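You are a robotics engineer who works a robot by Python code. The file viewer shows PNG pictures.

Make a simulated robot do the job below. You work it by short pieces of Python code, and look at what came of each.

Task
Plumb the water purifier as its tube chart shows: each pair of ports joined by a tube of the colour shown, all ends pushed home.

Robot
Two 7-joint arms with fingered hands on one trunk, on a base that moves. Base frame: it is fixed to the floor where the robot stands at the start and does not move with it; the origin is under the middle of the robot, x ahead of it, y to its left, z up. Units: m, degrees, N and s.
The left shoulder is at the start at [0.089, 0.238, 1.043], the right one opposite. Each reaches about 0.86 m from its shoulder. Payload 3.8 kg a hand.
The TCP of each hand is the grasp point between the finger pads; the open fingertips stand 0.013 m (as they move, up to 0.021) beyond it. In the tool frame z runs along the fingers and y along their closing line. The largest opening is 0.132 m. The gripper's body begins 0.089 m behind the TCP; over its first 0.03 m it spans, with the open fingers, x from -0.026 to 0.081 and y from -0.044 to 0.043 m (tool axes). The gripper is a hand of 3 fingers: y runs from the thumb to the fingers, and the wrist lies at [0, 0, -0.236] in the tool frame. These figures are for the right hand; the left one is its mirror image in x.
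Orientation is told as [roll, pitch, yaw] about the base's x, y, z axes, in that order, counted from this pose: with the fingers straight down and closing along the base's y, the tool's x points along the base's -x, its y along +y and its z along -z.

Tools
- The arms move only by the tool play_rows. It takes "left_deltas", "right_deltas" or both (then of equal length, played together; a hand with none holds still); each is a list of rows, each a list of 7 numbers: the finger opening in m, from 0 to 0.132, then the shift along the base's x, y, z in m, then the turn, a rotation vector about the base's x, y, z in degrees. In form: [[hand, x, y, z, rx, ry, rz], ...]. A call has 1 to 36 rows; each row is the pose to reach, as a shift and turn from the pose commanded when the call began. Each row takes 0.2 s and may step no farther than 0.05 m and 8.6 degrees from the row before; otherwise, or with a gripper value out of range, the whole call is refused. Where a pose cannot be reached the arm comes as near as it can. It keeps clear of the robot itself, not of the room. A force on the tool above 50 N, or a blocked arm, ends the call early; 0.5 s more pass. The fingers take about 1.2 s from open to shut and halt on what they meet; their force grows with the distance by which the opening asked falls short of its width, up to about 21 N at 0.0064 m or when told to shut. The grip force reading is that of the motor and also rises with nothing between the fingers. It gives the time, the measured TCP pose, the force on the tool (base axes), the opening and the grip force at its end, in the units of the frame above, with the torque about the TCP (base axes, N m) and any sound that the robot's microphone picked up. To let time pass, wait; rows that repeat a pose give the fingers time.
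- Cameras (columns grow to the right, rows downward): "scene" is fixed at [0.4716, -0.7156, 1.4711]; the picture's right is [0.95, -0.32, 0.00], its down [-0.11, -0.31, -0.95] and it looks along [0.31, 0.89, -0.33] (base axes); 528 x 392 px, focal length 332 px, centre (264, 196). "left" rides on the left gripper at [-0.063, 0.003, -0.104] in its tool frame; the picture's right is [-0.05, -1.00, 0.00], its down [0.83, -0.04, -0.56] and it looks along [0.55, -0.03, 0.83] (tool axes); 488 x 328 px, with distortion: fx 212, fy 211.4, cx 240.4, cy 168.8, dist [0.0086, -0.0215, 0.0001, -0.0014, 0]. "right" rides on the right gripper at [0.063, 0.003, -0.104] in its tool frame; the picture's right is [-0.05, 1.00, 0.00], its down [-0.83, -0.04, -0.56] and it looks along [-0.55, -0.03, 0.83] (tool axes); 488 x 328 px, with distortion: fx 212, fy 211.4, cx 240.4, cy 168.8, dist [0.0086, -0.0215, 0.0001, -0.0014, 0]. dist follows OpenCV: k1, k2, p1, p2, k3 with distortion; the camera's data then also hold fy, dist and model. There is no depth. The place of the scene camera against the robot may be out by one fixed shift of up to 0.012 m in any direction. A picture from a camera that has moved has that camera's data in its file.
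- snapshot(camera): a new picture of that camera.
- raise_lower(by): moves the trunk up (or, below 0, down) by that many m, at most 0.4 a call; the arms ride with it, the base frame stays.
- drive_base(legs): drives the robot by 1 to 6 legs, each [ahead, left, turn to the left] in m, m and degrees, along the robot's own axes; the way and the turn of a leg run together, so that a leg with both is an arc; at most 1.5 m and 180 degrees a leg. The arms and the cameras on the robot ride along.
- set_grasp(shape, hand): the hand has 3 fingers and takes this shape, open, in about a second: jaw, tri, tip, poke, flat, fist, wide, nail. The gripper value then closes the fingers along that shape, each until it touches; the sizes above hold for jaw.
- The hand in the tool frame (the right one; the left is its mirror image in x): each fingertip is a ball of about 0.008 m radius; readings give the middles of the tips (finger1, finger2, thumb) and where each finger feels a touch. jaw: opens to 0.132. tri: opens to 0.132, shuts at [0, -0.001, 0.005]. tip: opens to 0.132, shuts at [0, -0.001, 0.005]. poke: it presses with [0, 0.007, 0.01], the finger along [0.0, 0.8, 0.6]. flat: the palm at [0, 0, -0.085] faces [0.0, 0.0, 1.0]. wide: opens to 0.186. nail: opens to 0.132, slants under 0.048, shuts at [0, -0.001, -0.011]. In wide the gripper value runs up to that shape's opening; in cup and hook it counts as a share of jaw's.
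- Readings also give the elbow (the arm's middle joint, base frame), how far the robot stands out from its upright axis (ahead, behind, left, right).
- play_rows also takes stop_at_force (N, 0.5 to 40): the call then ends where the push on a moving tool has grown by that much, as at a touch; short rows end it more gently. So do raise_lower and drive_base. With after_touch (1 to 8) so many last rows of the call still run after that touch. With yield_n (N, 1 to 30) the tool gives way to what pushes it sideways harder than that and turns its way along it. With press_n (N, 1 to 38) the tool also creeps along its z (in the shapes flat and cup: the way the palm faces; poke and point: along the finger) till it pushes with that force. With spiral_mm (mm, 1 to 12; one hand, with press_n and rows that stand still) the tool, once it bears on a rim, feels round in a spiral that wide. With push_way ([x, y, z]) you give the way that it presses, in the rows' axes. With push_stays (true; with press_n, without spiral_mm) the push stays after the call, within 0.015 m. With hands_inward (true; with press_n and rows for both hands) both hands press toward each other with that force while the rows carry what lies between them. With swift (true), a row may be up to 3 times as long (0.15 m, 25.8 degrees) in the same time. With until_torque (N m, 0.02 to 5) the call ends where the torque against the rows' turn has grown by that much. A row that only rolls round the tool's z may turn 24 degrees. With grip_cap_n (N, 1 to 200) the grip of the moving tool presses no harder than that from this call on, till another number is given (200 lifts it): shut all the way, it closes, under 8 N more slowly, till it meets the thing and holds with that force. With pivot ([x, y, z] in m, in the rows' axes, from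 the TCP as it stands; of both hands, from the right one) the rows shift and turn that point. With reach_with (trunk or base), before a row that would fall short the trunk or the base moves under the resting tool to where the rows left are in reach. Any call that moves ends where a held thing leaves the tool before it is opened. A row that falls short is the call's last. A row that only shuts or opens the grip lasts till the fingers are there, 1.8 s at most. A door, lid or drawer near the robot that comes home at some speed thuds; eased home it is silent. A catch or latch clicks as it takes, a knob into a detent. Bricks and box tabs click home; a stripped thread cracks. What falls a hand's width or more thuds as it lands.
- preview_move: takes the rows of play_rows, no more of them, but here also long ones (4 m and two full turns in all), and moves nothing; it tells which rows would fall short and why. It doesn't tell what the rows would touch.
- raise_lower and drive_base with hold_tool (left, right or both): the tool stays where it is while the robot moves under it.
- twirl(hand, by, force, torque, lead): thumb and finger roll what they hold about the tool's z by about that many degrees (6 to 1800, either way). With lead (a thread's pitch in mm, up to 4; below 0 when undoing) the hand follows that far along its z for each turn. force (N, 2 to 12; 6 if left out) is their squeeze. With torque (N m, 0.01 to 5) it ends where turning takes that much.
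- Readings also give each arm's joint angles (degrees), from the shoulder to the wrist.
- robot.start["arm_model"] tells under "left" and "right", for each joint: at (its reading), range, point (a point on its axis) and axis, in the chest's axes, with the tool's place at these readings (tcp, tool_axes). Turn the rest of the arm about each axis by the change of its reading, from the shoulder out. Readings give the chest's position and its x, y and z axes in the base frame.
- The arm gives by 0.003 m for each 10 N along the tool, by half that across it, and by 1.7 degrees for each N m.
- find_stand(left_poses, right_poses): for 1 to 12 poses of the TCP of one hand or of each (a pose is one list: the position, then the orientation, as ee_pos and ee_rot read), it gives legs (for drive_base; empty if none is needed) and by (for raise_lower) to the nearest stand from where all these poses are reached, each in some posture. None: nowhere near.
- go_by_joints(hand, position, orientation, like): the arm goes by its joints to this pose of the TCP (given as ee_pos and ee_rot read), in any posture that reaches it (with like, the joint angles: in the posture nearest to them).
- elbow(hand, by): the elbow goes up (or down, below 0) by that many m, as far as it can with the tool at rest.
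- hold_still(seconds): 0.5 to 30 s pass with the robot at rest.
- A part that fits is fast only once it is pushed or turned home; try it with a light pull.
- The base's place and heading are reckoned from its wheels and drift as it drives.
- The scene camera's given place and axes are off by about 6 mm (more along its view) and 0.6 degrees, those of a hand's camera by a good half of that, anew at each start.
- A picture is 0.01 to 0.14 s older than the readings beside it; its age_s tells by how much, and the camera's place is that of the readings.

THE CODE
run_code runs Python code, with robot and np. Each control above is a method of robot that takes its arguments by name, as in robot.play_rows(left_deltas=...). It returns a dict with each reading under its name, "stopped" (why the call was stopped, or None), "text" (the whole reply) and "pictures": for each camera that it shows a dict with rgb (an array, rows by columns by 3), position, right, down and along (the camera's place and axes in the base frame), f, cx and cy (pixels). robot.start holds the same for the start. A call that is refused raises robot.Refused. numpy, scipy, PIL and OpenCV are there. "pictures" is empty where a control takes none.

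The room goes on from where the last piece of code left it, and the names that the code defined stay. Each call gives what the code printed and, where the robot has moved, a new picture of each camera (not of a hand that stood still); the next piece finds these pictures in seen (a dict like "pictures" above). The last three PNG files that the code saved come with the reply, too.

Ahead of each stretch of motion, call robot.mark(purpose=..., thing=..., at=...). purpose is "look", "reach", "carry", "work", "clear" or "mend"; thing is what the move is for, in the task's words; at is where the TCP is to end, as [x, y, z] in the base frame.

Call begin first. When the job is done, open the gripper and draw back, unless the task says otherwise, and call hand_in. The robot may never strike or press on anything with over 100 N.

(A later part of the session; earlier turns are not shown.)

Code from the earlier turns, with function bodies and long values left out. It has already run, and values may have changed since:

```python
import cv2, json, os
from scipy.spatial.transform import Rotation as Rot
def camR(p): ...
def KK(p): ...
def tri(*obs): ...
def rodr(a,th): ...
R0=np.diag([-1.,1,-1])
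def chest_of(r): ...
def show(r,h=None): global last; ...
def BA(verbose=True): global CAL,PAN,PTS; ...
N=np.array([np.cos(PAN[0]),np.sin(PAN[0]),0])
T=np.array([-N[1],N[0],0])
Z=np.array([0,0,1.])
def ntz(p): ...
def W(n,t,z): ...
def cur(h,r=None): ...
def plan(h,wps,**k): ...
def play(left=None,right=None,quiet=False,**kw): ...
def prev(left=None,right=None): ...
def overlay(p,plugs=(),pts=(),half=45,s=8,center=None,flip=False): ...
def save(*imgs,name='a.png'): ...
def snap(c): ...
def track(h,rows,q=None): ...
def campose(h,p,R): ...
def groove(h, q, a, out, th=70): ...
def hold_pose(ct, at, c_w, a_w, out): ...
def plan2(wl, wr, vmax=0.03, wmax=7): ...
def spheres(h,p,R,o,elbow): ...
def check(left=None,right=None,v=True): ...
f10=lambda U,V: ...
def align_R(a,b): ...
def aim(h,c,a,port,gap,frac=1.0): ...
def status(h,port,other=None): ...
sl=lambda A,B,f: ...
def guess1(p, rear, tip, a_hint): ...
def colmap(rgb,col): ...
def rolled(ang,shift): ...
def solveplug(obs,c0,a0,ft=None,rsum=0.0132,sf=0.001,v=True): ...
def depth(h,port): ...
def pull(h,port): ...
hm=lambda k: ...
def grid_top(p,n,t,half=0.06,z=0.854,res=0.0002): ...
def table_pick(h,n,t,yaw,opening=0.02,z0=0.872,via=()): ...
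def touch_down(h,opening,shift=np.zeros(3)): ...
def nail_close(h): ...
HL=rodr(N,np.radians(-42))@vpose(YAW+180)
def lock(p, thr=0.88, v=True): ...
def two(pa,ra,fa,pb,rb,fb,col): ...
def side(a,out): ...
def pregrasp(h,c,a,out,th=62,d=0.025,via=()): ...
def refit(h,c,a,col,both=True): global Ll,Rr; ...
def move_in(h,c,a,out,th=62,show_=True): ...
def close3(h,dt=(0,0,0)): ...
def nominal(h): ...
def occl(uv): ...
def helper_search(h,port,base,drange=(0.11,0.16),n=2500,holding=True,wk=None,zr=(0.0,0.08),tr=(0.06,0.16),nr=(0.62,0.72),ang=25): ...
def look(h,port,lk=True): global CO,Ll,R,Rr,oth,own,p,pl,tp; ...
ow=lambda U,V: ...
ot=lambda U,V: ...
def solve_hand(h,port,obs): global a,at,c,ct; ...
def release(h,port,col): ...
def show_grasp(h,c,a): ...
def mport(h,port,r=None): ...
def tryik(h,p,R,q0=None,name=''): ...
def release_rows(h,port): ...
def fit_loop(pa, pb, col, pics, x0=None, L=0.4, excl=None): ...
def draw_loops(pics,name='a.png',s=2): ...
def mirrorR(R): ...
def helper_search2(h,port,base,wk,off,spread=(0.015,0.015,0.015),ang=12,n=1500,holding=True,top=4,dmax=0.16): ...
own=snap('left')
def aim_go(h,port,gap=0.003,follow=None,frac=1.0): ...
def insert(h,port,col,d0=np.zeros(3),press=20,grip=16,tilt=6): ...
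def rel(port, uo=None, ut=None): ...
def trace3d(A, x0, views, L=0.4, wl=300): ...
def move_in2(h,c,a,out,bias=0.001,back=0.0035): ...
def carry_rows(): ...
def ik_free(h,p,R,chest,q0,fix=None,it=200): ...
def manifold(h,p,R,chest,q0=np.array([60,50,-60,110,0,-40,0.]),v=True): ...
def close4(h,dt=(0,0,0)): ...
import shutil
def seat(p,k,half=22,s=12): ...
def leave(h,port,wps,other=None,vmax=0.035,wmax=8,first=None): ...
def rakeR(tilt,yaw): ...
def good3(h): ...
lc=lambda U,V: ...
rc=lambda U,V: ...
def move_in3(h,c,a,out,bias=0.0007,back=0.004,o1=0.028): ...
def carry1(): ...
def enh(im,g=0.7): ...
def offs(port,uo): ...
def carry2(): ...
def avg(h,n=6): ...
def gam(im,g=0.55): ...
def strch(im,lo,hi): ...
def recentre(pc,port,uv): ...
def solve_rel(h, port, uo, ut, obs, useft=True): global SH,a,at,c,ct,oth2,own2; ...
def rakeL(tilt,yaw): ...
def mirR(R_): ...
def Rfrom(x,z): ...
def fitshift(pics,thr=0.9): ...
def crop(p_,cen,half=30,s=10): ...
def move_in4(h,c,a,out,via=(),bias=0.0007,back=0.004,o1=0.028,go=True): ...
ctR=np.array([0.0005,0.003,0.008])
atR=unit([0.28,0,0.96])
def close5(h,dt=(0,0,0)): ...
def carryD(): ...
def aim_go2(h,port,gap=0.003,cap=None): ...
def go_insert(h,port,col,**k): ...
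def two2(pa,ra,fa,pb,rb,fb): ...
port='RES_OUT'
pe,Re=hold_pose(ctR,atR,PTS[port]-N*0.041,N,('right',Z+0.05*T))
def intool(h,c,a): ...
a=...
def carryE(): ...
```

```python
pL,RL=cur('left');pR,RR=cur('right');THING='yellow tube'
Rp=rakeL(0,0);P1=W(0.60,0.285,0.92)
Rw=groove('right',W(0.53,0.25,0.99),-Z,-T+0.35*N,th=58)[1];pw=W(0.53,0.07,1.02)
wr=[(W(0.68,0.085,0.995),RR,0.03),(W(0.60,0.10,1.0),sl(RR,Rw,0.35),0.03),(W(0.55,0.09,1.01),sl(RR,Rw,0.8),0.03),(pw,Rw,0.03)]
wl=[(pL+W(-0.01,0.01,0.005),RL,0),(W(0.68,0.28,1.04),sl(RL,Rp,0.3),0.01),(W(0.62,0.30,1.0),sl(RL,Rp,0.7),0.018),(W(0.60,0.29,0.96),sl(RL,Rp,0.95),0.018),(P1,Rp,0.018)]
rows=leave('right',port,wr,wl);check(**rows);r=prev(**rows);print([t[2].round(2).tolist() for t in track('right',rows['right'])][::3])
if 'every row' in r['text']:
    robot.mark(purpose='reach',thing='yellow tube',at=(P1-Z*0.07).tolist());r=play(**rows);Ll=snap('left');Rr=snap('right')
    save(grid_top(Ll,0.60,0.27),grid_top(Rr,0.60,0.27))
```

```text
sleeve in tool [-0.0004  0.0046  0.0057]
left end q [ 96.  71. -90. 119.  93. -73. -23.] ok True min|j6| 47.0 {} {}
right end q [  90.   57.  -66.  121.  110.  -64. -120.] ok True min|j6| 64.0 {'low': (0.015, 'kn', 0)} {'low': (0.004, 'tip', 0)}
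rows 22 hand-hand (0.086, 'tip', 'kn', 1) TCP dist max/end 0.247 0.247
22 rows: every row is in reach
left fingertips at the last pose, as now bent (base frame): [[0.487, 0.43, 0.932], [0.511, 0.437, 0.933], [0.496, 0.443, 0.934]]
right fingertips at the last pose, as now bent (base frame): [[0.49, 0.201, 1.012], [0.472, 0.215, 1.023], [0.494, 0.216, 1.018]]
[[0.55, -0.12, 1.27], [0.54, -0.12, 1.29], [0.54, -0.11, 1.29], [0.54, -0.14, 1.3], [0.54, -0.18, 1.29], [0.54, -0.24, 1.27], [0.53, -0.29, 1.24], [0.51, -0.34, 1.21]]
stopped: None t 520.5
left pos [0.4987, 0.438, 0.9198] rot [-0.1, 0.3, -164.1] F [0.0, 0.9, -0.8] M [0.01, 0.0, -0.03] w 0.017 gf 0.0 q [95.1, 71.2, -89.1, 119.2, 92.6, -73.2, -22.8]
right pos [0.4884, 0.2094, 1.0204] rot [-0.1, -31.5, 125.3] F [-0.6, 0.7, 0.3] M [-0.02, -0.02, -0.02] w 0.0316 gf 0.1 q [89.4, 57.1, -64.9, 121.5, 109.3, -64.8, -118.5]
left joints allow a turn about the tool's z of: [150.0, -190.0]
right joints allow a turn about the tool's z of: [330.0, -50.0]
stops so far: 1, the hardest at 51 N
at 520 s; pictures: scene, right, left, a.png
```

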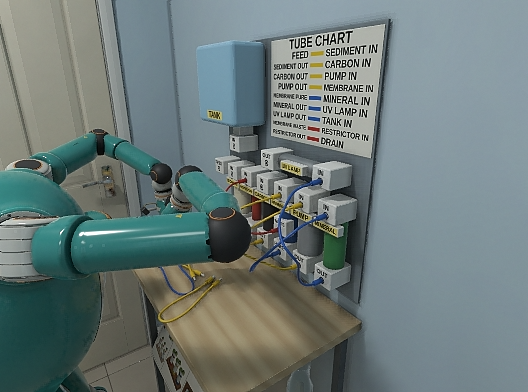

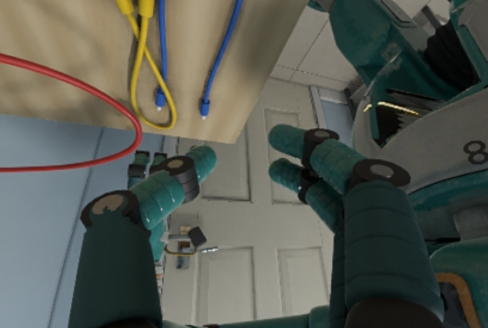

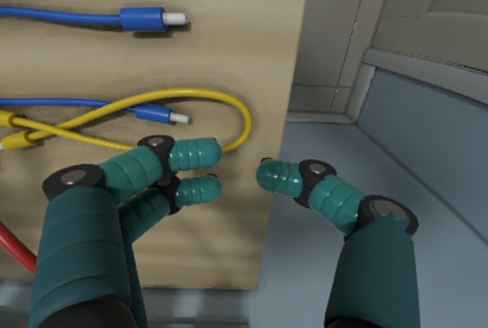

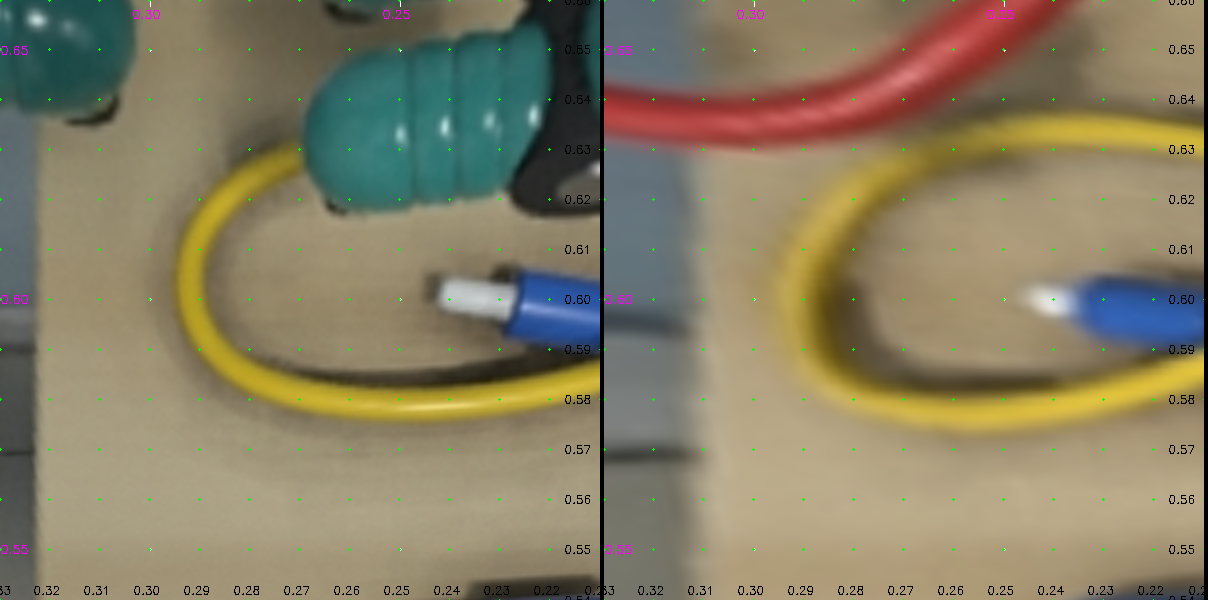

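```python
def pick(h,target,Rp,opening=0.016):
    p,R=cur(h);rows=plan(h,[(target+Z*0.012,Rp,opening),(target,Rp,opening)],vmax=0.025,wmax=8);check(**{h:rows});r=play(**{h:rows})
    e=target-cur(h)[0];e[2]=0;touch_down(h,opening,e);nail_close(h);f=np.array(last[h+'_fingertips']);return f
f=pick('left',W(0.6045,0.2895,0.862),Rp)
pL,RL=cur('left');ph=W(0.53,0.245,1.2)
rows=plan('left',[(pL+W(0,0,0.025),RL,0),(W(0.575,0.27,0.96),sl(RL,HL,0.2),0),(W(0.54,0.25,1.09),sl(RL,HL,0.65),0),(ph,HL,0)],vmax=0.024,wmax=6);check(left=rows);r=prev(left=rows)
if 'every row' in r['text']:
    robot.mark(purpose='carry',thing='yellow tube',at=ph.tolist())
    r=play(left=[[0,0,0,0.002,0,0,0]]+rows);print(r['left_fingertips'])
```

```text
left end q [ 89.  68. -92. 116.  86. -68. -23.] ok True min|j6| 68.0 {'table': (0.011, 'kn', 3)} {'table': (-0.002, 'tip', 3)}
rows 4 hand-hand (0.157, 'kn', 'tip', 0) TCP dist max/end 0.283 0.283
stopped: None t 521.7
left pos [0.5021, 0.4419, 0.863] rot [-0.4, 0.0, -164.3] F [-0.8, 0.3, 0.8] M [-0.02, -0.01, 0.01] w 0.0164 gf 0.1 q [89.0, 67.6, -91.4, 115.6, 86.2, -69.0, -22.9]
left joints allow a turn about the tool's z of: [150.0, -190.0]
stops so far: 1, the hardest at 51 N
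stopped: stopped in row 5 (left hand): the force on the tool changed by as much as was asked; the commanded pose now lies on the row's line, as far along as the tool got t 523.3
left pos [0.5027, 0.4462, 0.8473] rot [-0.4, 0.0, -164.3] F [-0.2, 0.3, -0.3] M [0.0, -0.01, 0.02] w 0.0165 gf 0.1 q [87.3, 66.8, -91.9, 114.7, 84.4, -67.8, -22.9]
left joints allow a turn about the tool's z of: [150.0, -190.0]
stops so far: 1, the hardest at 51 N
stopped in row 5 (left hand): the force on the tool changed by as much as was asked; the commanded pose now lies on the row's line, as far along as the tool got
[array([0.5931, 0.2754, 0.8584]), array([0.6167, 0.2763, 0.858 ]), array([0.605 , 0.3084, 0.8585])]
stopped: None t 524.6
left pos [0.5017, 0.4435, 0.848] rot [0.1, 0.0, -164.3] F [0.6, -2.7, 5.8] M [-0.02, -0.04, -0.01] w 0.0004 gf 4.2 q [87.2, 67.0, -91.7, 114.6, 84.8, -67.5, -23.3]
left_mean force: [0.18, -1.0, 4.64]
left_touch: [[-0.0104, 0.0051, -0.0024], [0.0119, 0.0054, -0.0017], [0.0012, -0.0113, -0.0017]]
right_mean force: [-0.11, -0.05, 0.27]
left joints allow a turn about the tool's z of: [150.0, -190.0]
stops so far: 1, the hardest at 51 N
[[-0.0115, 0.0054, -0.01], [0.0123, 0.005, -0.0105], [-0.0004, -0.0159, -0.0109]]
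left end q [104.  99. -65. 120. 146. -71. -44.] ok True min|j6| 68.0 {'table': (0.01, 'kn', 0)} {'table': (-0.003, 'tip', 0)}
rows 17 hand-hand (0.136, 'kn', 'tip', 5) TCP dist max/end 0.283 0.252
17 rows: every row is in reach
left fingertips at the last pose, as now bent (base frame): [[0.431, 0.381, 1.209], [0.454, 0.388, 1.209], [0.438, 0.4, 1.196]]
stopped: None t 528.8
left pos [0.4429, 0.3811, 1.1992] rot [41.8, -0.3, -164.0] F [-0.1, -0.7, -0.5] M [-0.03, 0.0, -0.03] w 0.0001 gf 5.9 q [101.3, 99.2, -62.7, 120.0, 146.1, -71.0, -42.9]
left joints allow a turn about the tool's z of: [130.0, -220.0]
stops so far: 1, the hardest at 51 N
[[-0.0115, 0.0054, -0.01], [0.0117, 0.0038, -0.0108], [-0.0002, -0.0121, -0.013]]
at 529 s; pictures: scene, left
```

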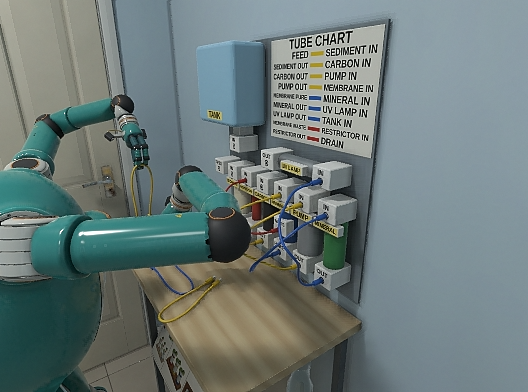

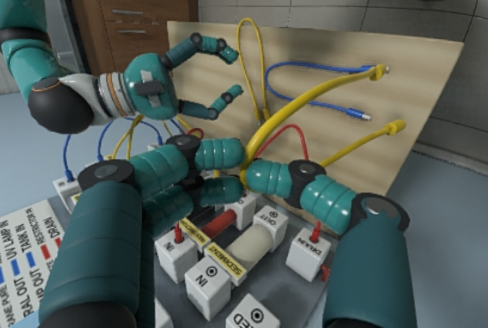

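```python
def both(s=1.5):
    global Ll,Rr
    Ll=snap('left');Rr=snap('right');save(cv2.resize(enh(Ll['rgb']),None,fx=s,fy=s,interpolation=cv2.INTER_CUBIC),cv2.resize(enh(Rr['rgb']),None,fx=s,fy=s,interpolation=cv2.INTER_CUBIC))
both();L0,R0p=Ll,Rr;both();print(np.abs(Rr['rgb'].astype(int)-R0p['rgb']).max(axis=2).__gt__(45).sum())
```

```text
0
at 530 s; pictures: a.png
```

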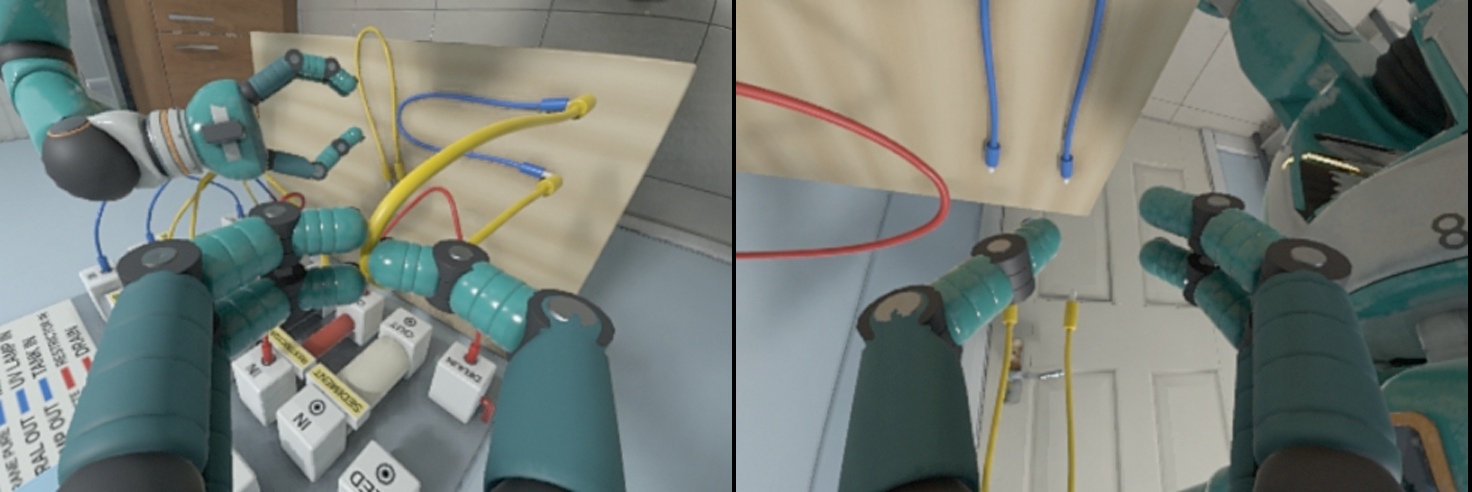

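```python
save(enh(crop(Ll,(366,122),20,15)),enh(crop(Rr,(200,210),30,10)))
```

```text
crop origin 346 102 scale 15
crop origin 170 180 scale 10
at 530 s; pictures: a.png
```

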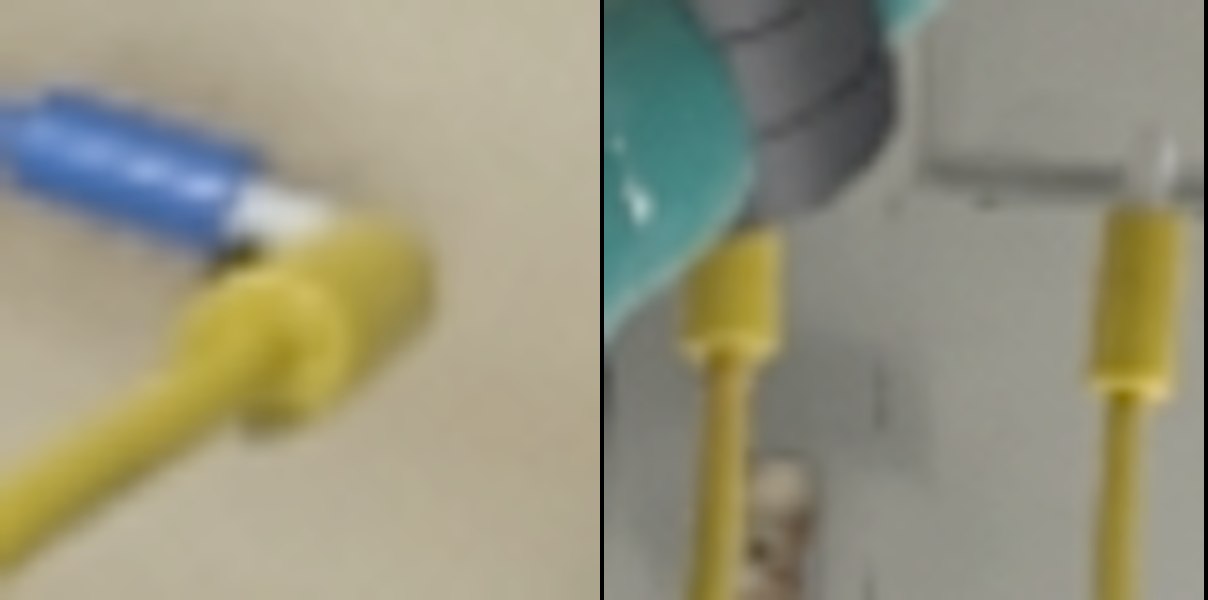

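```python
c,a=two2(Ll,(363.5,125.1),(370.1,120.9),Rr,(182.7,214.5),(183.6,197.5));shutil.copy('a.png','b.png')
port='SED_OUT';ch=chest_of(last)
pe,Re=hold_pose(ctR,atR,PTS[port]-N*0.041,N,('right',Z-0.2*T));tryik('right',pe,Re)
wk=spheres('right',pe,Re,0,pe+Re@[0,0,-0.236])
hs=helper_search2('left',port,rodr(T,np.radians(-45))@HL,wk,(-0.105,0.13,0.06),holding=True,dmax=0.175)
move_in4('right',c,a,-T+0.5*N)
```

```text
res [-0.2  0.3  0.3  0.4  0.4  0.8  0.2 -1. ]
tri err [0.0002, 0.0002] [0.0003, 0.0003] len 0.0247 c [0.5521 0.2678 0.9957] a [ 0.0388  0.0484 -0.9981]
crop origin 341 98 scale 10
crop origin 158 180 scale 10
 right True [ 113.   12. -113.   97.   25.  -86. -126.] margin 29.0 elbow [ 0.54 -0.08  1.23] wrist dist 0.454
helper [0.711 0.294 1.041] z [ 0.45 -0.74 -0.51] x [0.75 0.01 0.66] clear 31 view 55 [[212.0, 77.0], [222.0, 91.0], [232.0, 104.0]] [  72.   92.  -69.  110.  143.  -28. -107.]
helper [0.708 0.293 1.042] z [ 0.46 -0.74 -0.49] x [ 0.72 -0.01  0.7 ] clear 28 view 54 [[214.0, 76.0], [225.0, 89.0], [235.0, 102.0]] [  70.   93.  -69.  111.  145.  -26. -112.]
helper [0.709 0.291 1.035] z [ 0.53 -0.69 -0.5 ] x [0.72 0.06 0.69] clear 36 view 52 [[203.0, 73.0], [213.0, 86.0], [223.0, 99.0]] [ 71.  93. -71. 116. 133. -19. -96.]
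helper [0.707 0.295 1.042] z [ 0.49 -0.67 -0.56] x [ 0.67 -0.12  0.73] clear 28 view 54 [[200.0, 85.0], [212.0, 96.0], [223.0, 107.0]] [ 75.  94. -71. 115. 127. -25. -99.]
right end q [  97.   23.  -70.   90.  104.  -63. -124.] ok True min|j6| 63.0 {} {}
rows 10 hand-hand (0.043, 'tip', 'body', 9) TCP dist max/end 0.242 0.198
10 rows: every row is in reach
right fingertips at the last pose, as now bent (base frame): [[0.45, 0.386, 0.991], [0.436, 0.401, 1.004], [0.478, 0.425, 1.001]]
stopped: None t 532.9
right pos [0.4626, 0.4074, 1.0021] rot [-3.9, -33.4, 134.6] F [0.5, 0.5, 0.1] M [0.03, 0.01, -0.01] w 0.0201 gf 5.3 q [97.1, 22.6, -69.4, 89.9, 103.8, -63.1, -124.1]
right joints allow a turn about the tool's z of: [330.0, -50.0]
stops so far: 1, the hardest at 51 N
plug in tool [0.0016 0.0031 0.0052] [ 0.5623 -0.0059  0.8269] axis at tips [0.0011 0.0032] s -0.0008 0.391
crop origin 200 105 scale 6
crop origin 337 96 scale 10
at 533 s; pictures: scene, right, b.png, a.png
```

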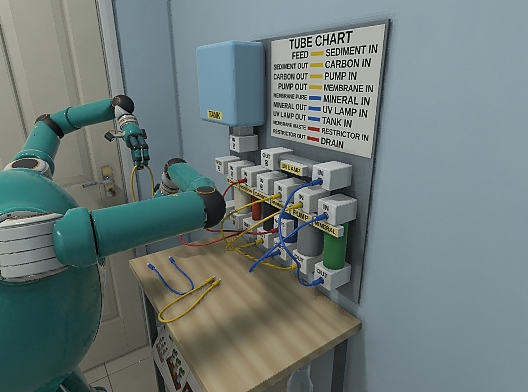

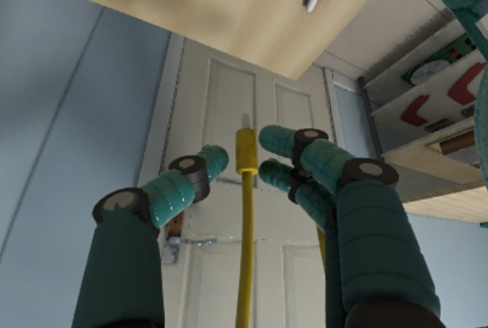

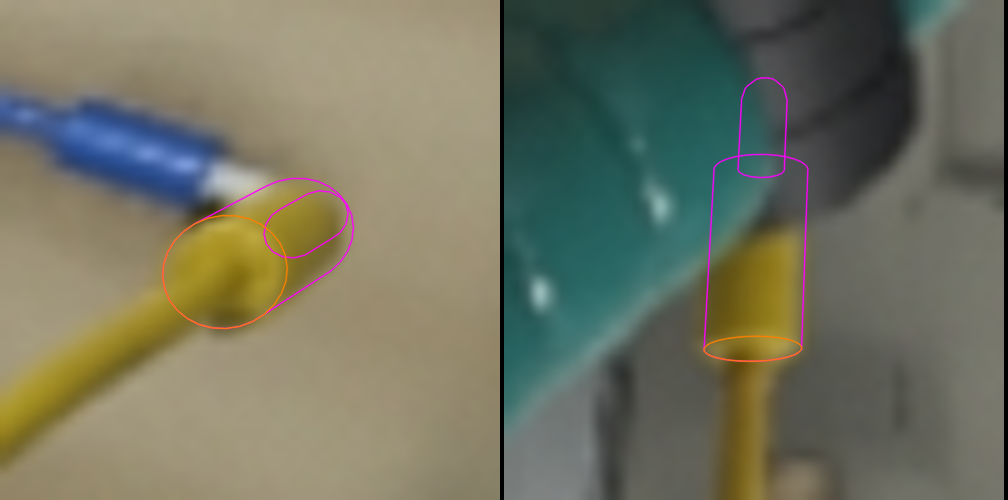

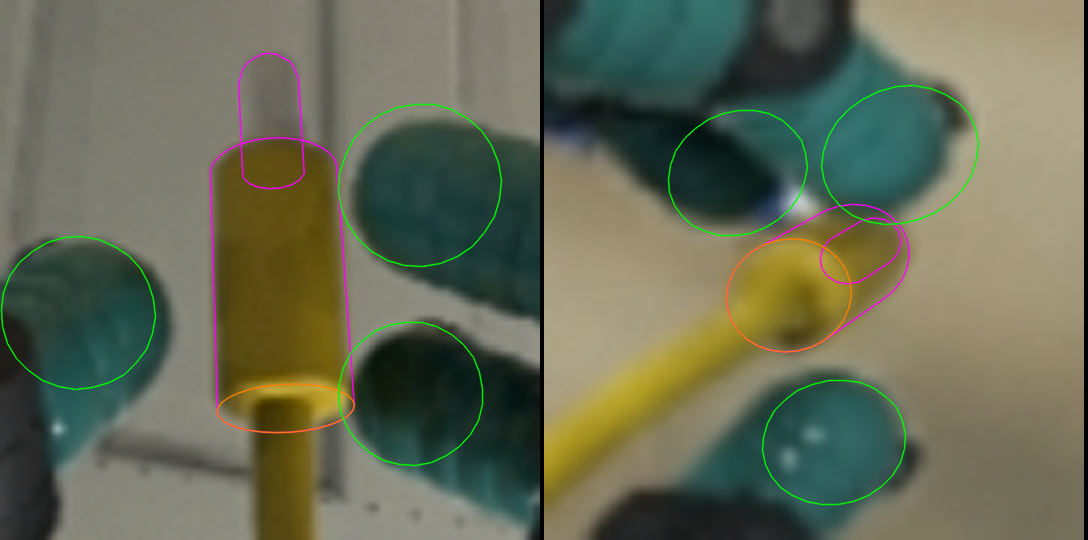

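```python
def sync(h,pic):
    # the hand's pose at the picture's time, from the camera's data
    b=campose(h,np.zeros(3),np.eye(3));R_=camR(pic)@camR(b).T;u,_,vt=np.linalg.svd(R_);R_=u@vt;p_=pic['position']-R_@b['position']
    p0,R0_=cur(h);d=(ntz(p_-p0)*1e3).round(1);ang=np.degrees(Rot.from_matrix(R_@R0_.T).magnitude())
    if np.linalg.norm(d)<4 and ang<1.5:
        last[h+'_ee_pos']=p_.tolist();last[h+'_ee_rot']=Rot.from_matrix(R_@R0.T).as_euler('xyz',degrees=True).tolist()
        assert np.abs(cur(h)[1]-R_).max()<1e-6
    print('sync',h,d,round(ang,2))
_snap0=snap
sync('right',snap('right'));sync('left',snap('left'));show_grasp('right',c,a)
```

```text
sync right [-1.  -1.5  0.7] 0.19
sync left [ 0.3 -0.7  0.7] 0.12
plug in tool [0.0012 0.0016 0.0064] [0.5646 0.0005 0.8253] axis at tips [-0.0001  0.0016] s -0.0023 0.367
crop origin 200 105 scale 6
crop origin 337 96 scale 10
at 533 s; pictures: a.png
```

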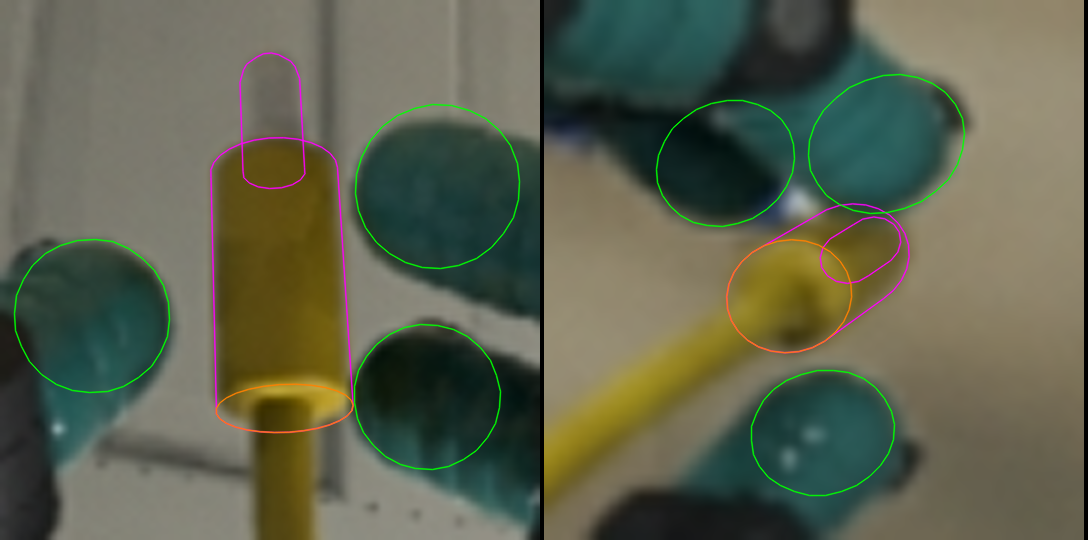

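```python
def snap(cn):
    pic=_snap0(cn)
    if cn in('left','right'):
        import io,contextlib
        with contextlib.redirect_stdout(io.StringIO()): sync(cn,pic)
    return pic
hsr=hs[0]
def carryF():
    pL,RL=cur('left');pR,RR=cur('right')
    wr=[(pR+W(0.035,-0.03,0.005),sl(RR,Re,0.3),0),(W(0.655,0.18,0.995),sl(RR,Re,0.8),0),(pe-N*0.04+Z*0.004,Re,0),(pe,Re,0)]
    wl=[(pL+W(0.04,0.05,-0.04),sl(RL,hsr[1],0.3),0),(W(0.64,0.315,1.10),sl(RL,hsr[1],0.75),0),(hsr[0]+W(-0.03,0.008,0.015),hsr[1],0),(hsr[0],hsr[1],0)]
    L_,R_=plan2(wl,wr,vmax=0.03,wmax=7.5);return L_,[[0]+r_[1:] for r_ in R_]
L_,R_=carryF();check(L_,R_);r=prev(L_,R_);print([t[2].round(2).tolist() for t in track('right',R_)][::3])
if 'every row' in r['text']:
    close5('right',(0,0.0005,-0.0012))
    if good3('right'):
        L_,R_=carryF();robot.mark(purpose='carry',thing='yellow tube to SEDIMENT OUT',at=pe.tolist());r=play(L_,R_);print(r['right_fingertips']);ct,at=ctR,atR;shutil.copy('a.png','b.png');look('right',port)
```

```text
left end q [  76.   92.  -74.  110.  146.  -27. -110.] ok True min|j6| 27.0 {} {}
right end q [ 120.    8. -121.   97.   31.  -81. -117.] ok True min|j6| 64.0 {} {}
rows 18 hand-hand (0.034, 'tip', 'body', 1) TCP dist max/end 0.193 0.156
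18 rows: every row is in reach
left fingertips at the last pose, as now bent (base frame): [[0.587, 0.478, 1.04], [0.604, 0.484, 1.056], [0.598, 0.496, 1.04]]
right fingertips at the last pose, as now bent (base frame): [[0.692, 0.346, 0.979], [0.684, 0.348, 0.956], [0.677, 0.378, 0.975]]
[[0.56, -0.15, 1.19], [0.55, -0.13, 1.24], [0.54, -0.11, 1.27], [0.53, -0.09, 1.29], [0.53, -0.07, 1.3], [0.52, -0.04, 1.27]]
stopped: None t 534.5
right pos [0.4615, 0.4066, 1.0039] rot [-3.9, -33.4, 134.6] F [-0.2, 0.1, -0.1] M [0.0, -0.01, 0.0] w 0.0092 gf 9.4 q [97.1, 22.8, -69.3, 90.1, 103.8, -63.2, -124.0]
left_mean force: [0.29, -0.02, -0.57]
right_mean force: [-0.24, 0.0, -0.05]
right_touch: [[0.0071, 0.0077, 0.0106], [-0.0079, 0.008, 0.0024], [-0.0007, -0.0028, 0.0038]]
right joints allow a turn about the tool's z of: [330.0, -50.0]
stops so far: 1, the hardest at 51 N
[[0.0118, 0.0094, 0.0041], [-0.0119, 0.0114, 0.0039], [-0.0001, -0.01, 0.0028]]
crop origin 201 111 scale 7
grasp ok True
stopped: None t 538.6
left pos [0.6028, 0.4779, 1.0398] rot [47.1, 40.8, -164.2] F [0.4, 0.9, 0.2] M [0.0, -0.04, -0.03] w 0.0001 gf 5.1 q [77.5, 92.8, -76.1, 110.1, 146.5, -27.0, -109.7]
right pos [0.6804, 0.3615, 0.9729] rot [-36.0, 70.3, 161.3] F [0.1, 0.7, -0.9] M [0.03, -0.02, -0.01] w 0.0059 gf 10.5 q [120.1, 8.4, -120.4, 96.9, 31.3, -81.6, -117.6]
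right_touch: [[0.0058, 0.0046, 0.0059], [-0.0069, 0.0088, 0.0049], [-0.0015, -0.0009, 0.0029]]
left joints allow a turn about the tool's z of: [90.0, -290.0]
right joints allow a turn about the tool's z of: [340.0, -80.0]
stops so far: 1, the hardest at 51 N
[[0.0119, 0.0043, 0.002], [-0.0119, 0.0137, 0.0047], [0.0004, -0.0079, 0.0017]]
ring seen off by [2.9 1.1]
lock 3 [ 0.4  0.  -0.6 -0.1 -0.4  0.3]
pred tip [-0.0133 -0.0027  0.0009] [ 1.     -0.0051  0.002 ] F [ 0.3  0.6 -0.9]
crop origin 205 110 scale 8
crop origin 189 61 scale 10
at 539 s; pictures: scene, right, left, b.png, a.png
```

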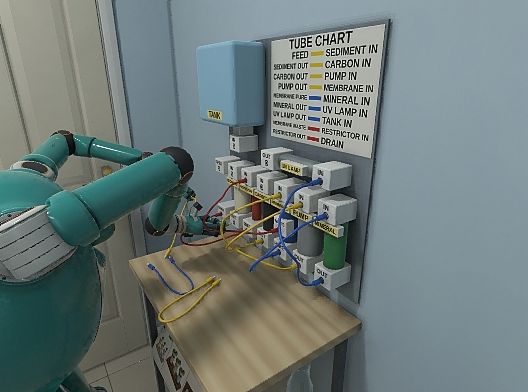

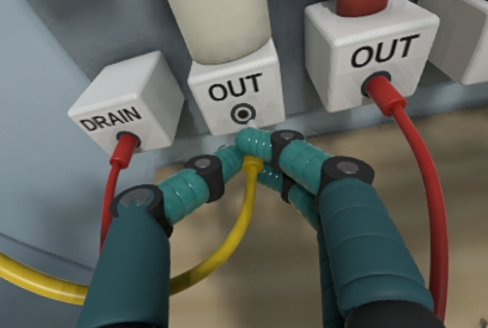

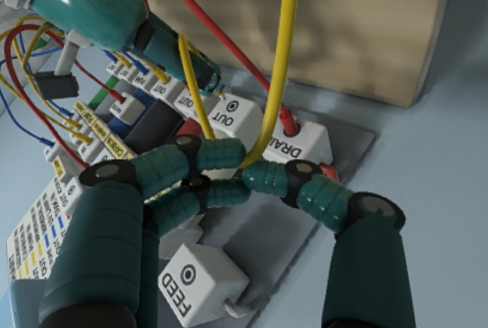

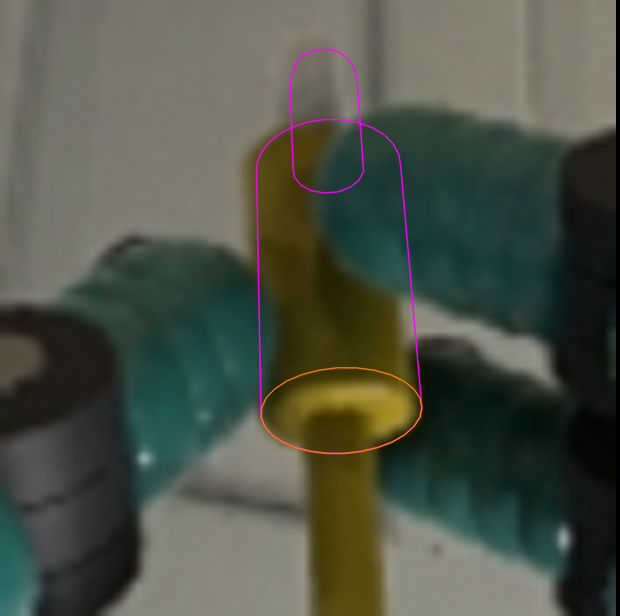

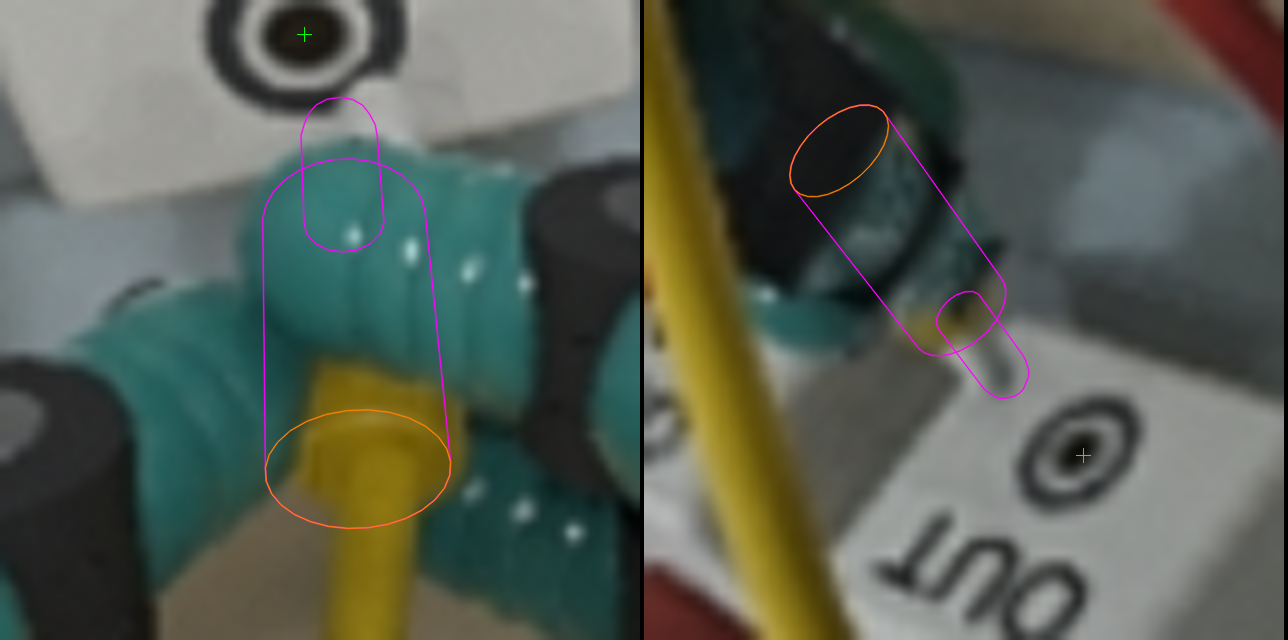

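```python
solve_rel('right',port,ow(305,34),ot(1078,453),[('o','rear',ow(380,462),0.6),('o','ball',ow(378,112),0.5),('t','front',ot(956,320),0.8),('t','ball',ot(997,378),0.6)]);shutil.copy('a.png','b.png')
if np.degrees(np.arccos(a@N))<12: aim_go2('right',port,gap=0.003,cap=7)
```

```text
res [-0.1 -0.4 -0.3 -0.2 -0.  -0.8 -0.6 -0.6  0.8 -0.4  0. ]
shift [-0.  0. -0.] in hand [-0.      0.0052  0.0111] [0.3439 0.0448 0.9379] dir [ 0.9963 -0.0624  0.0592] tip [-0.0106 -0.0062  0.0006]
crop origin 205 110 scale 8
crop origin 189 61 scale 10
right end q [ 121.   11. -120.   98.   31.  -75. -120.] ok True min|j6| 75.0 {'low': (0.037, 'kn', 2)} {}
rows 3 hand-hand (0.067, 'tip', 'kn', 1) TCP dist max/end 0.154 0.152
stopped: None t 539.6
right pos [0.6855, 0.3678, 0.9732] rot [-30.8, 67.5, 169.9] F [-0.1, -0.3, -0.7] M [-0.01, 0.02, -0.03] w 0.0045 gf 7.3 q [121.1, 11.3, -120.2, 97.8, 30.4, -74.9, -119.9]
right_touch: [[0.0066, 0.0046, 0.008], [-0.0072, 0.009, 0.0043], [-0.0017, -0.0007, 0.003]]
right joints allow a turn about the tool's z of: [320.0, -80.0]
stops so far: 1, the hardest at 51 N
[[0.0115, 0.0048, 0.0027], [-0.0122, 0.0134, 0.0063], [-0.0002, -0.0084, 0.0028]]
lock 3 [ 0.5  0.  -0.7 -0.2 -0.4  0.3]
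pred tip [-0.003   0.0013 -0.0016] [ 1.      0.0043 -0.0007] F [-0.2 -0.3 -0.7]
crop origin 205 110 scale 8
crop origin 196 65 scale 10
at 540 s; pictures: scene, right, b.png, a.png
```

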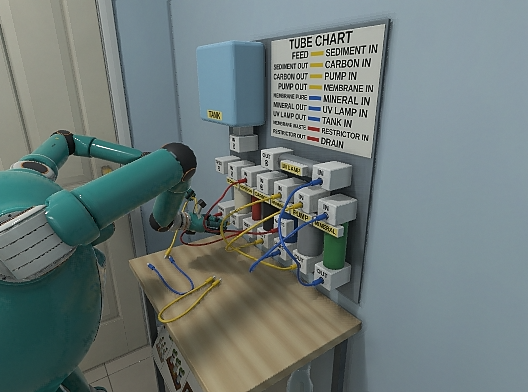

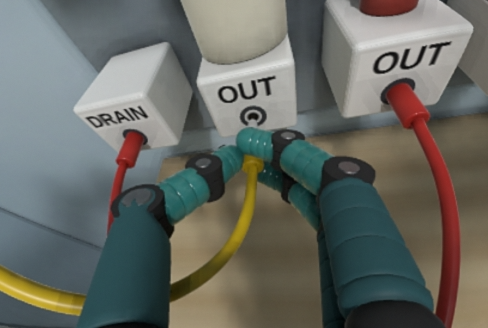

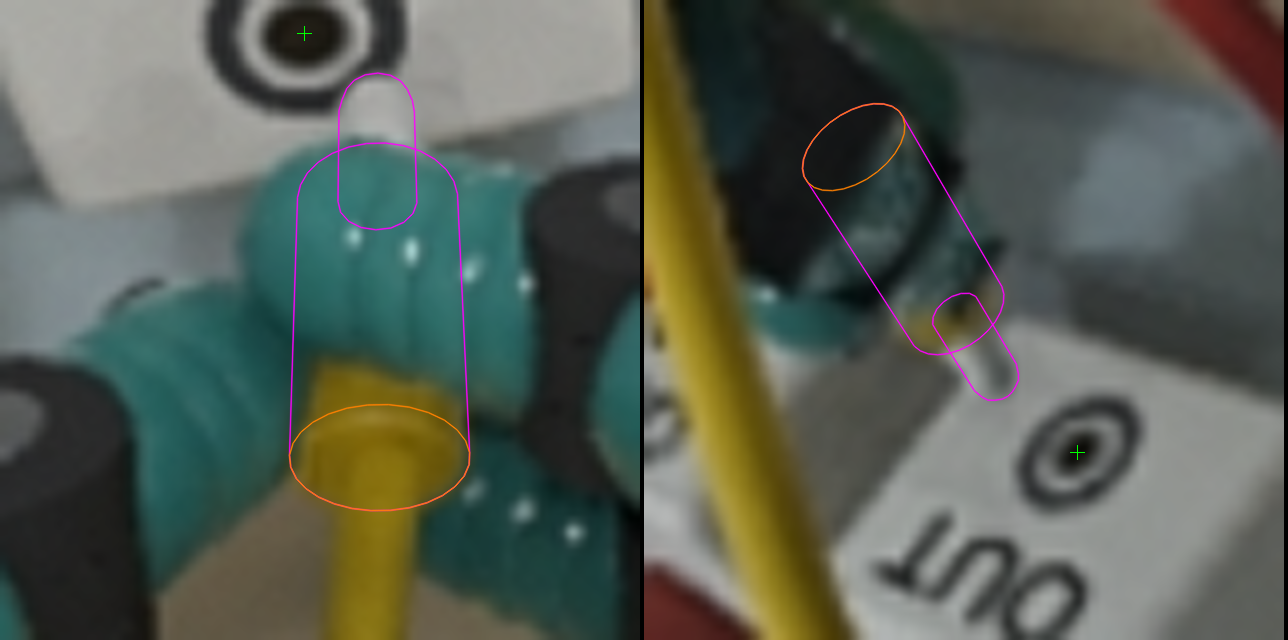

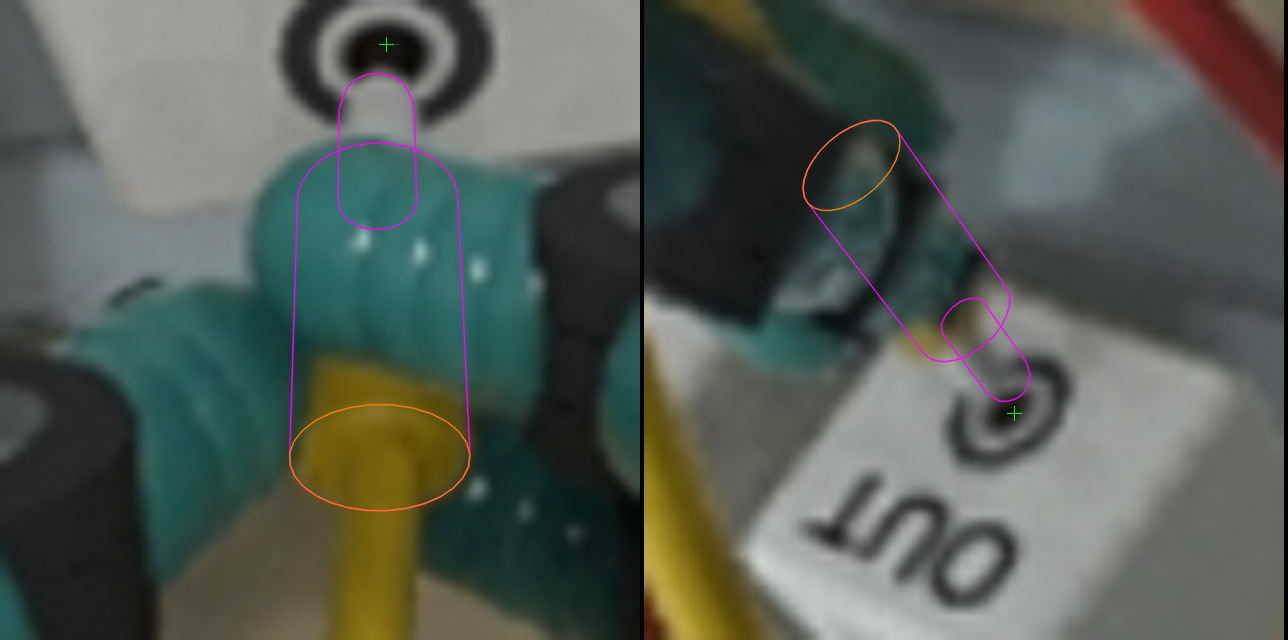

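```python
solve_rel('right',port,ow(386,52),ot(1008,410),[('o','rear',ow(380,462),0.6),('o','ball',ow(380,112),0.5),('t','front',ot(952,325),0.8),('t','ball',ot(990,378),0.6)]);shutil.copy('a.png','b.png')
go_insert('right',port,'yellow',press=20,grip=15,tilt=3)
```

```text
res [-0.1 -0.1 -0.2 -0.4 -0.3 -0.8  0.2 -0.5  0.   0.1  0.2]
shift [ 0.0004 -0.0002  0.0004] in hand [0.0003 0.0053 0.0105] [0.3453 0.0507 0.9371] dir [ 1.     -0.0019 -0.0002] tip [-0.0032  0.0007 -0.0007]
crop origin 205 110 scale 8
crop origin 196 65 scale 10
d0 [-0.     -0.0007  0.0007]
stopped: stopped in row 5 (right hand): the force on the tool changed by as much as was asked; the commanded pose now lies on the row's line, as far along as the tool got t 541.2
right pos [0.6975, 0.3714, 0.9748] rot [-30.8, 67.5, 169.8] F [1.7, 0.4, -0.4] M [-0.01, 0.02, 0.05] w 0.0039 gf 6.9 q [120.7, 11.7, -120.5, 95.9, 30.2, -73.1, -120.7]
right_touch: [[0.005, 0.0058, 0.0053], [-0.0075, 0.0083, 0.0049], [-0.002, -0.0011, 0.0031]]
right joints allow a turn about the tool's z of: [320.0, -80.0]
stops so far: 1, the hardest at 51 N
stopped in row 5 (right hand): the force on the tool changed by as much as was asked; the commanded pose now lies on the row's line, as far along as the tool got
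depth [ 0.0089  0.0012 -0.0002] [[0.0115, 0.0048, 0.0027], [-0.0122, 0.0134, 0.0063], [-0.0002, -0.0084, 0.0028]]
F [ 1.7 -0.1 -0.4] Mport [-0.006  0.016  0.043]
stopped: None t 543.3
right pos [0.7096, 0.3758, 0.973] rot [-33.6, 69.4, 166.9] F [-13.4, -1.1, -3.7] M [0.02, 0.07, -0.06] w 0.0028 gf 14.5 q [119.1, 10.1, -121.5, 91.5, 28.6, -72.5, -120.8]
left_mean force: [-0.09, 0.33, -0.02]
right_mean force: [-13.05, -1.87, -3.49]
right_touch: [[0.0052, 0.0041, 0.0001], [-0.0068, 0.0103, 0.0027], [0.0008, 0.0007, 0.0005]]
right joints allow a turn about the tool's z of: [330.0, -70.0]
heard: snap
stops so far: 1, the hardest at 51 N
depth [ 0.0219  0.0019 -0.0006] [[0.0118, 0.0005, 0.0005], [-0.012, 0.0105, 0.0049], [-0.0002, -0.0044, 0.002]]
F [-13.2   2.6  -3.7] Mport [ 0.009 -0.039 -0.028]
stopped: None t 544.5
right pos [0.708, 0.3759, 0.9739] rot [-34.5, 69.6, 165.8] F [3.2, 4.9, -3.5] M [0.03, 0.03, 0.05] w 0.0 gf 12.5 q [119.3, 10.2, -121.5, 92.7, 28.3, -74.0, -120.2]
left_mean force: [-0.26, 0.07, 0.09]
right_mean force: [-0.15, 4.1, -3.76]
right_touch: [[0.0065, 0.0036, 0.0004], [-0.0066, 0.0102, 0.0038], [0.0015, 0.0003, 0.0015]]
right joints allow a turn about the tool's z of: [330.0, -80.0]
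stops so far: 1, the hardest at 51 N
pulled: depth [0.0204 0.0023 0.0005] F [ 4.4  3.8 -3.5]
True
lock 2 [ 0.1 -0.2 -0.5  0.3 -0.4 -0.4]
pred tip [0.0209 0.0003 0.0002] [ 0.9989 -0.0135  0.0448] F [ 4.4  3.8 -3.5]
crop origin 205 110 scale 8
crop origin 204 79 scale 10
at 545 s; pictures: scene, right, b.png, a.png
```

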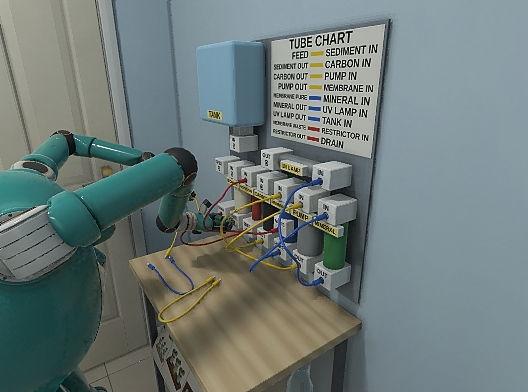

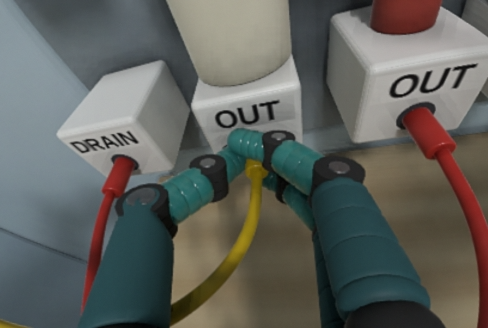

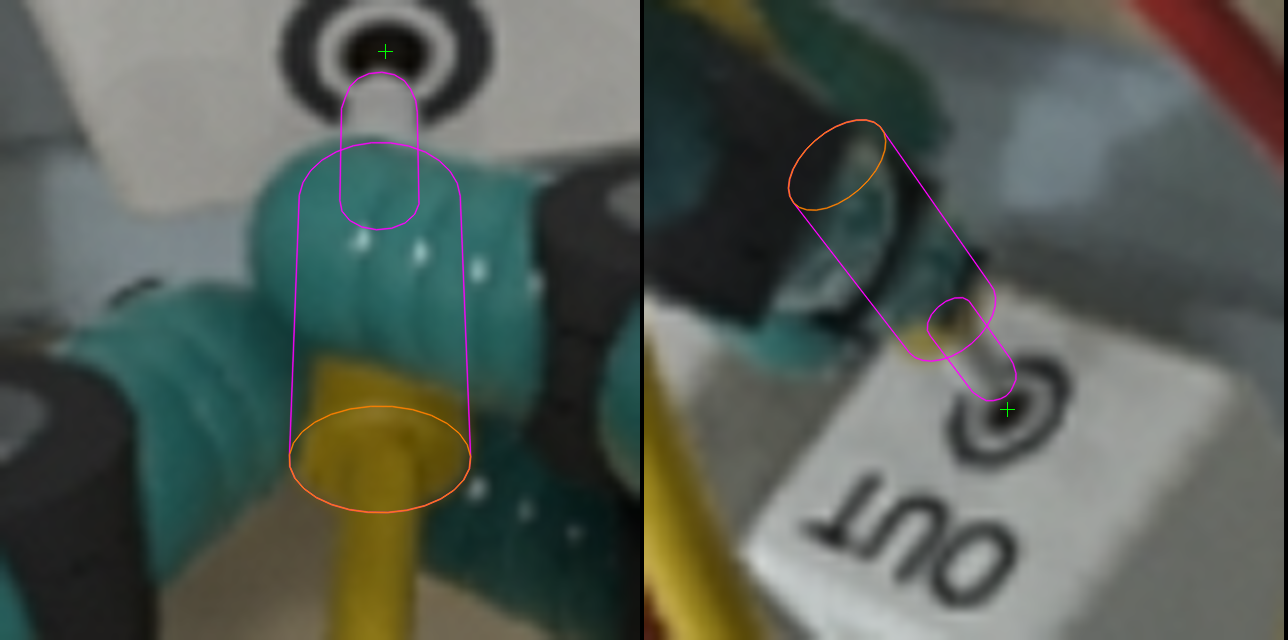

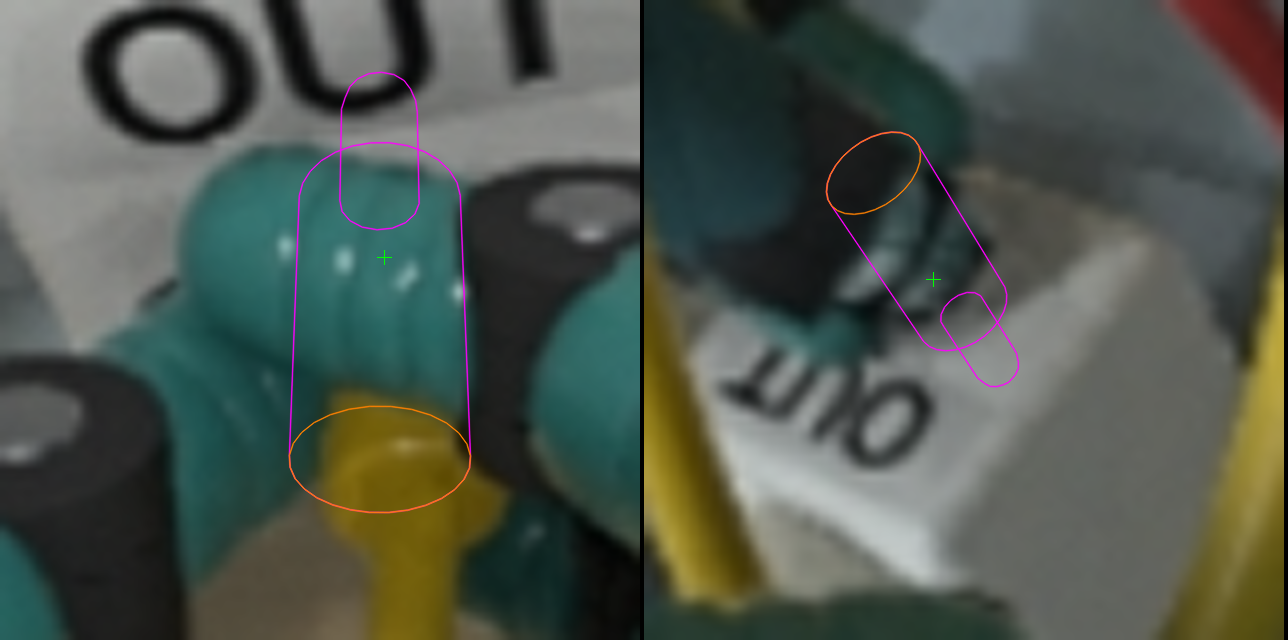

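```python
lp=[(257,155),(268,142),(280,131),(293,125),(302,131),(305,145),(307,158)]
rp=np.array([(0,59),(50,68),(90,82),(120,100),(137,120),(141,135),(135,149),(115,159),(80,165),(40,169),(0,172)],float)
rr=np.array([np.interp(np.linspace(0,10,200),np.arange(11),rp[:,i]) for i in range(2)]).T
for u in lp:
    b=min((tri((L0,u),(R0p,v)) for v in rr),key=lambda t:t[1][0]);print(u,ntz(b[0]).round(3),b[1])
```

```text
(257, 155) [0.649 0.126 1.012] [0.0002, 0.0002]
(268, 142) [0.654 0.103 0.945] [0.0001, 0.0001]
(280, 131) [0.606 0.147 0.983] [0.0, 0.0]
(293, 125) [0.605 0.15  0.946] [0.0007, 0.0007]
(302, 131) [0.616 0.161 0.928] [0.0001, 0.0001]
(305, 145) [0.622 0.188 0.966] [0.0001, 0.0001]
(307, 158) [0.687 0.168 0.887] [0.0002, 0.0002]
at 545 s; pictures: none, as the robot has not moved
```

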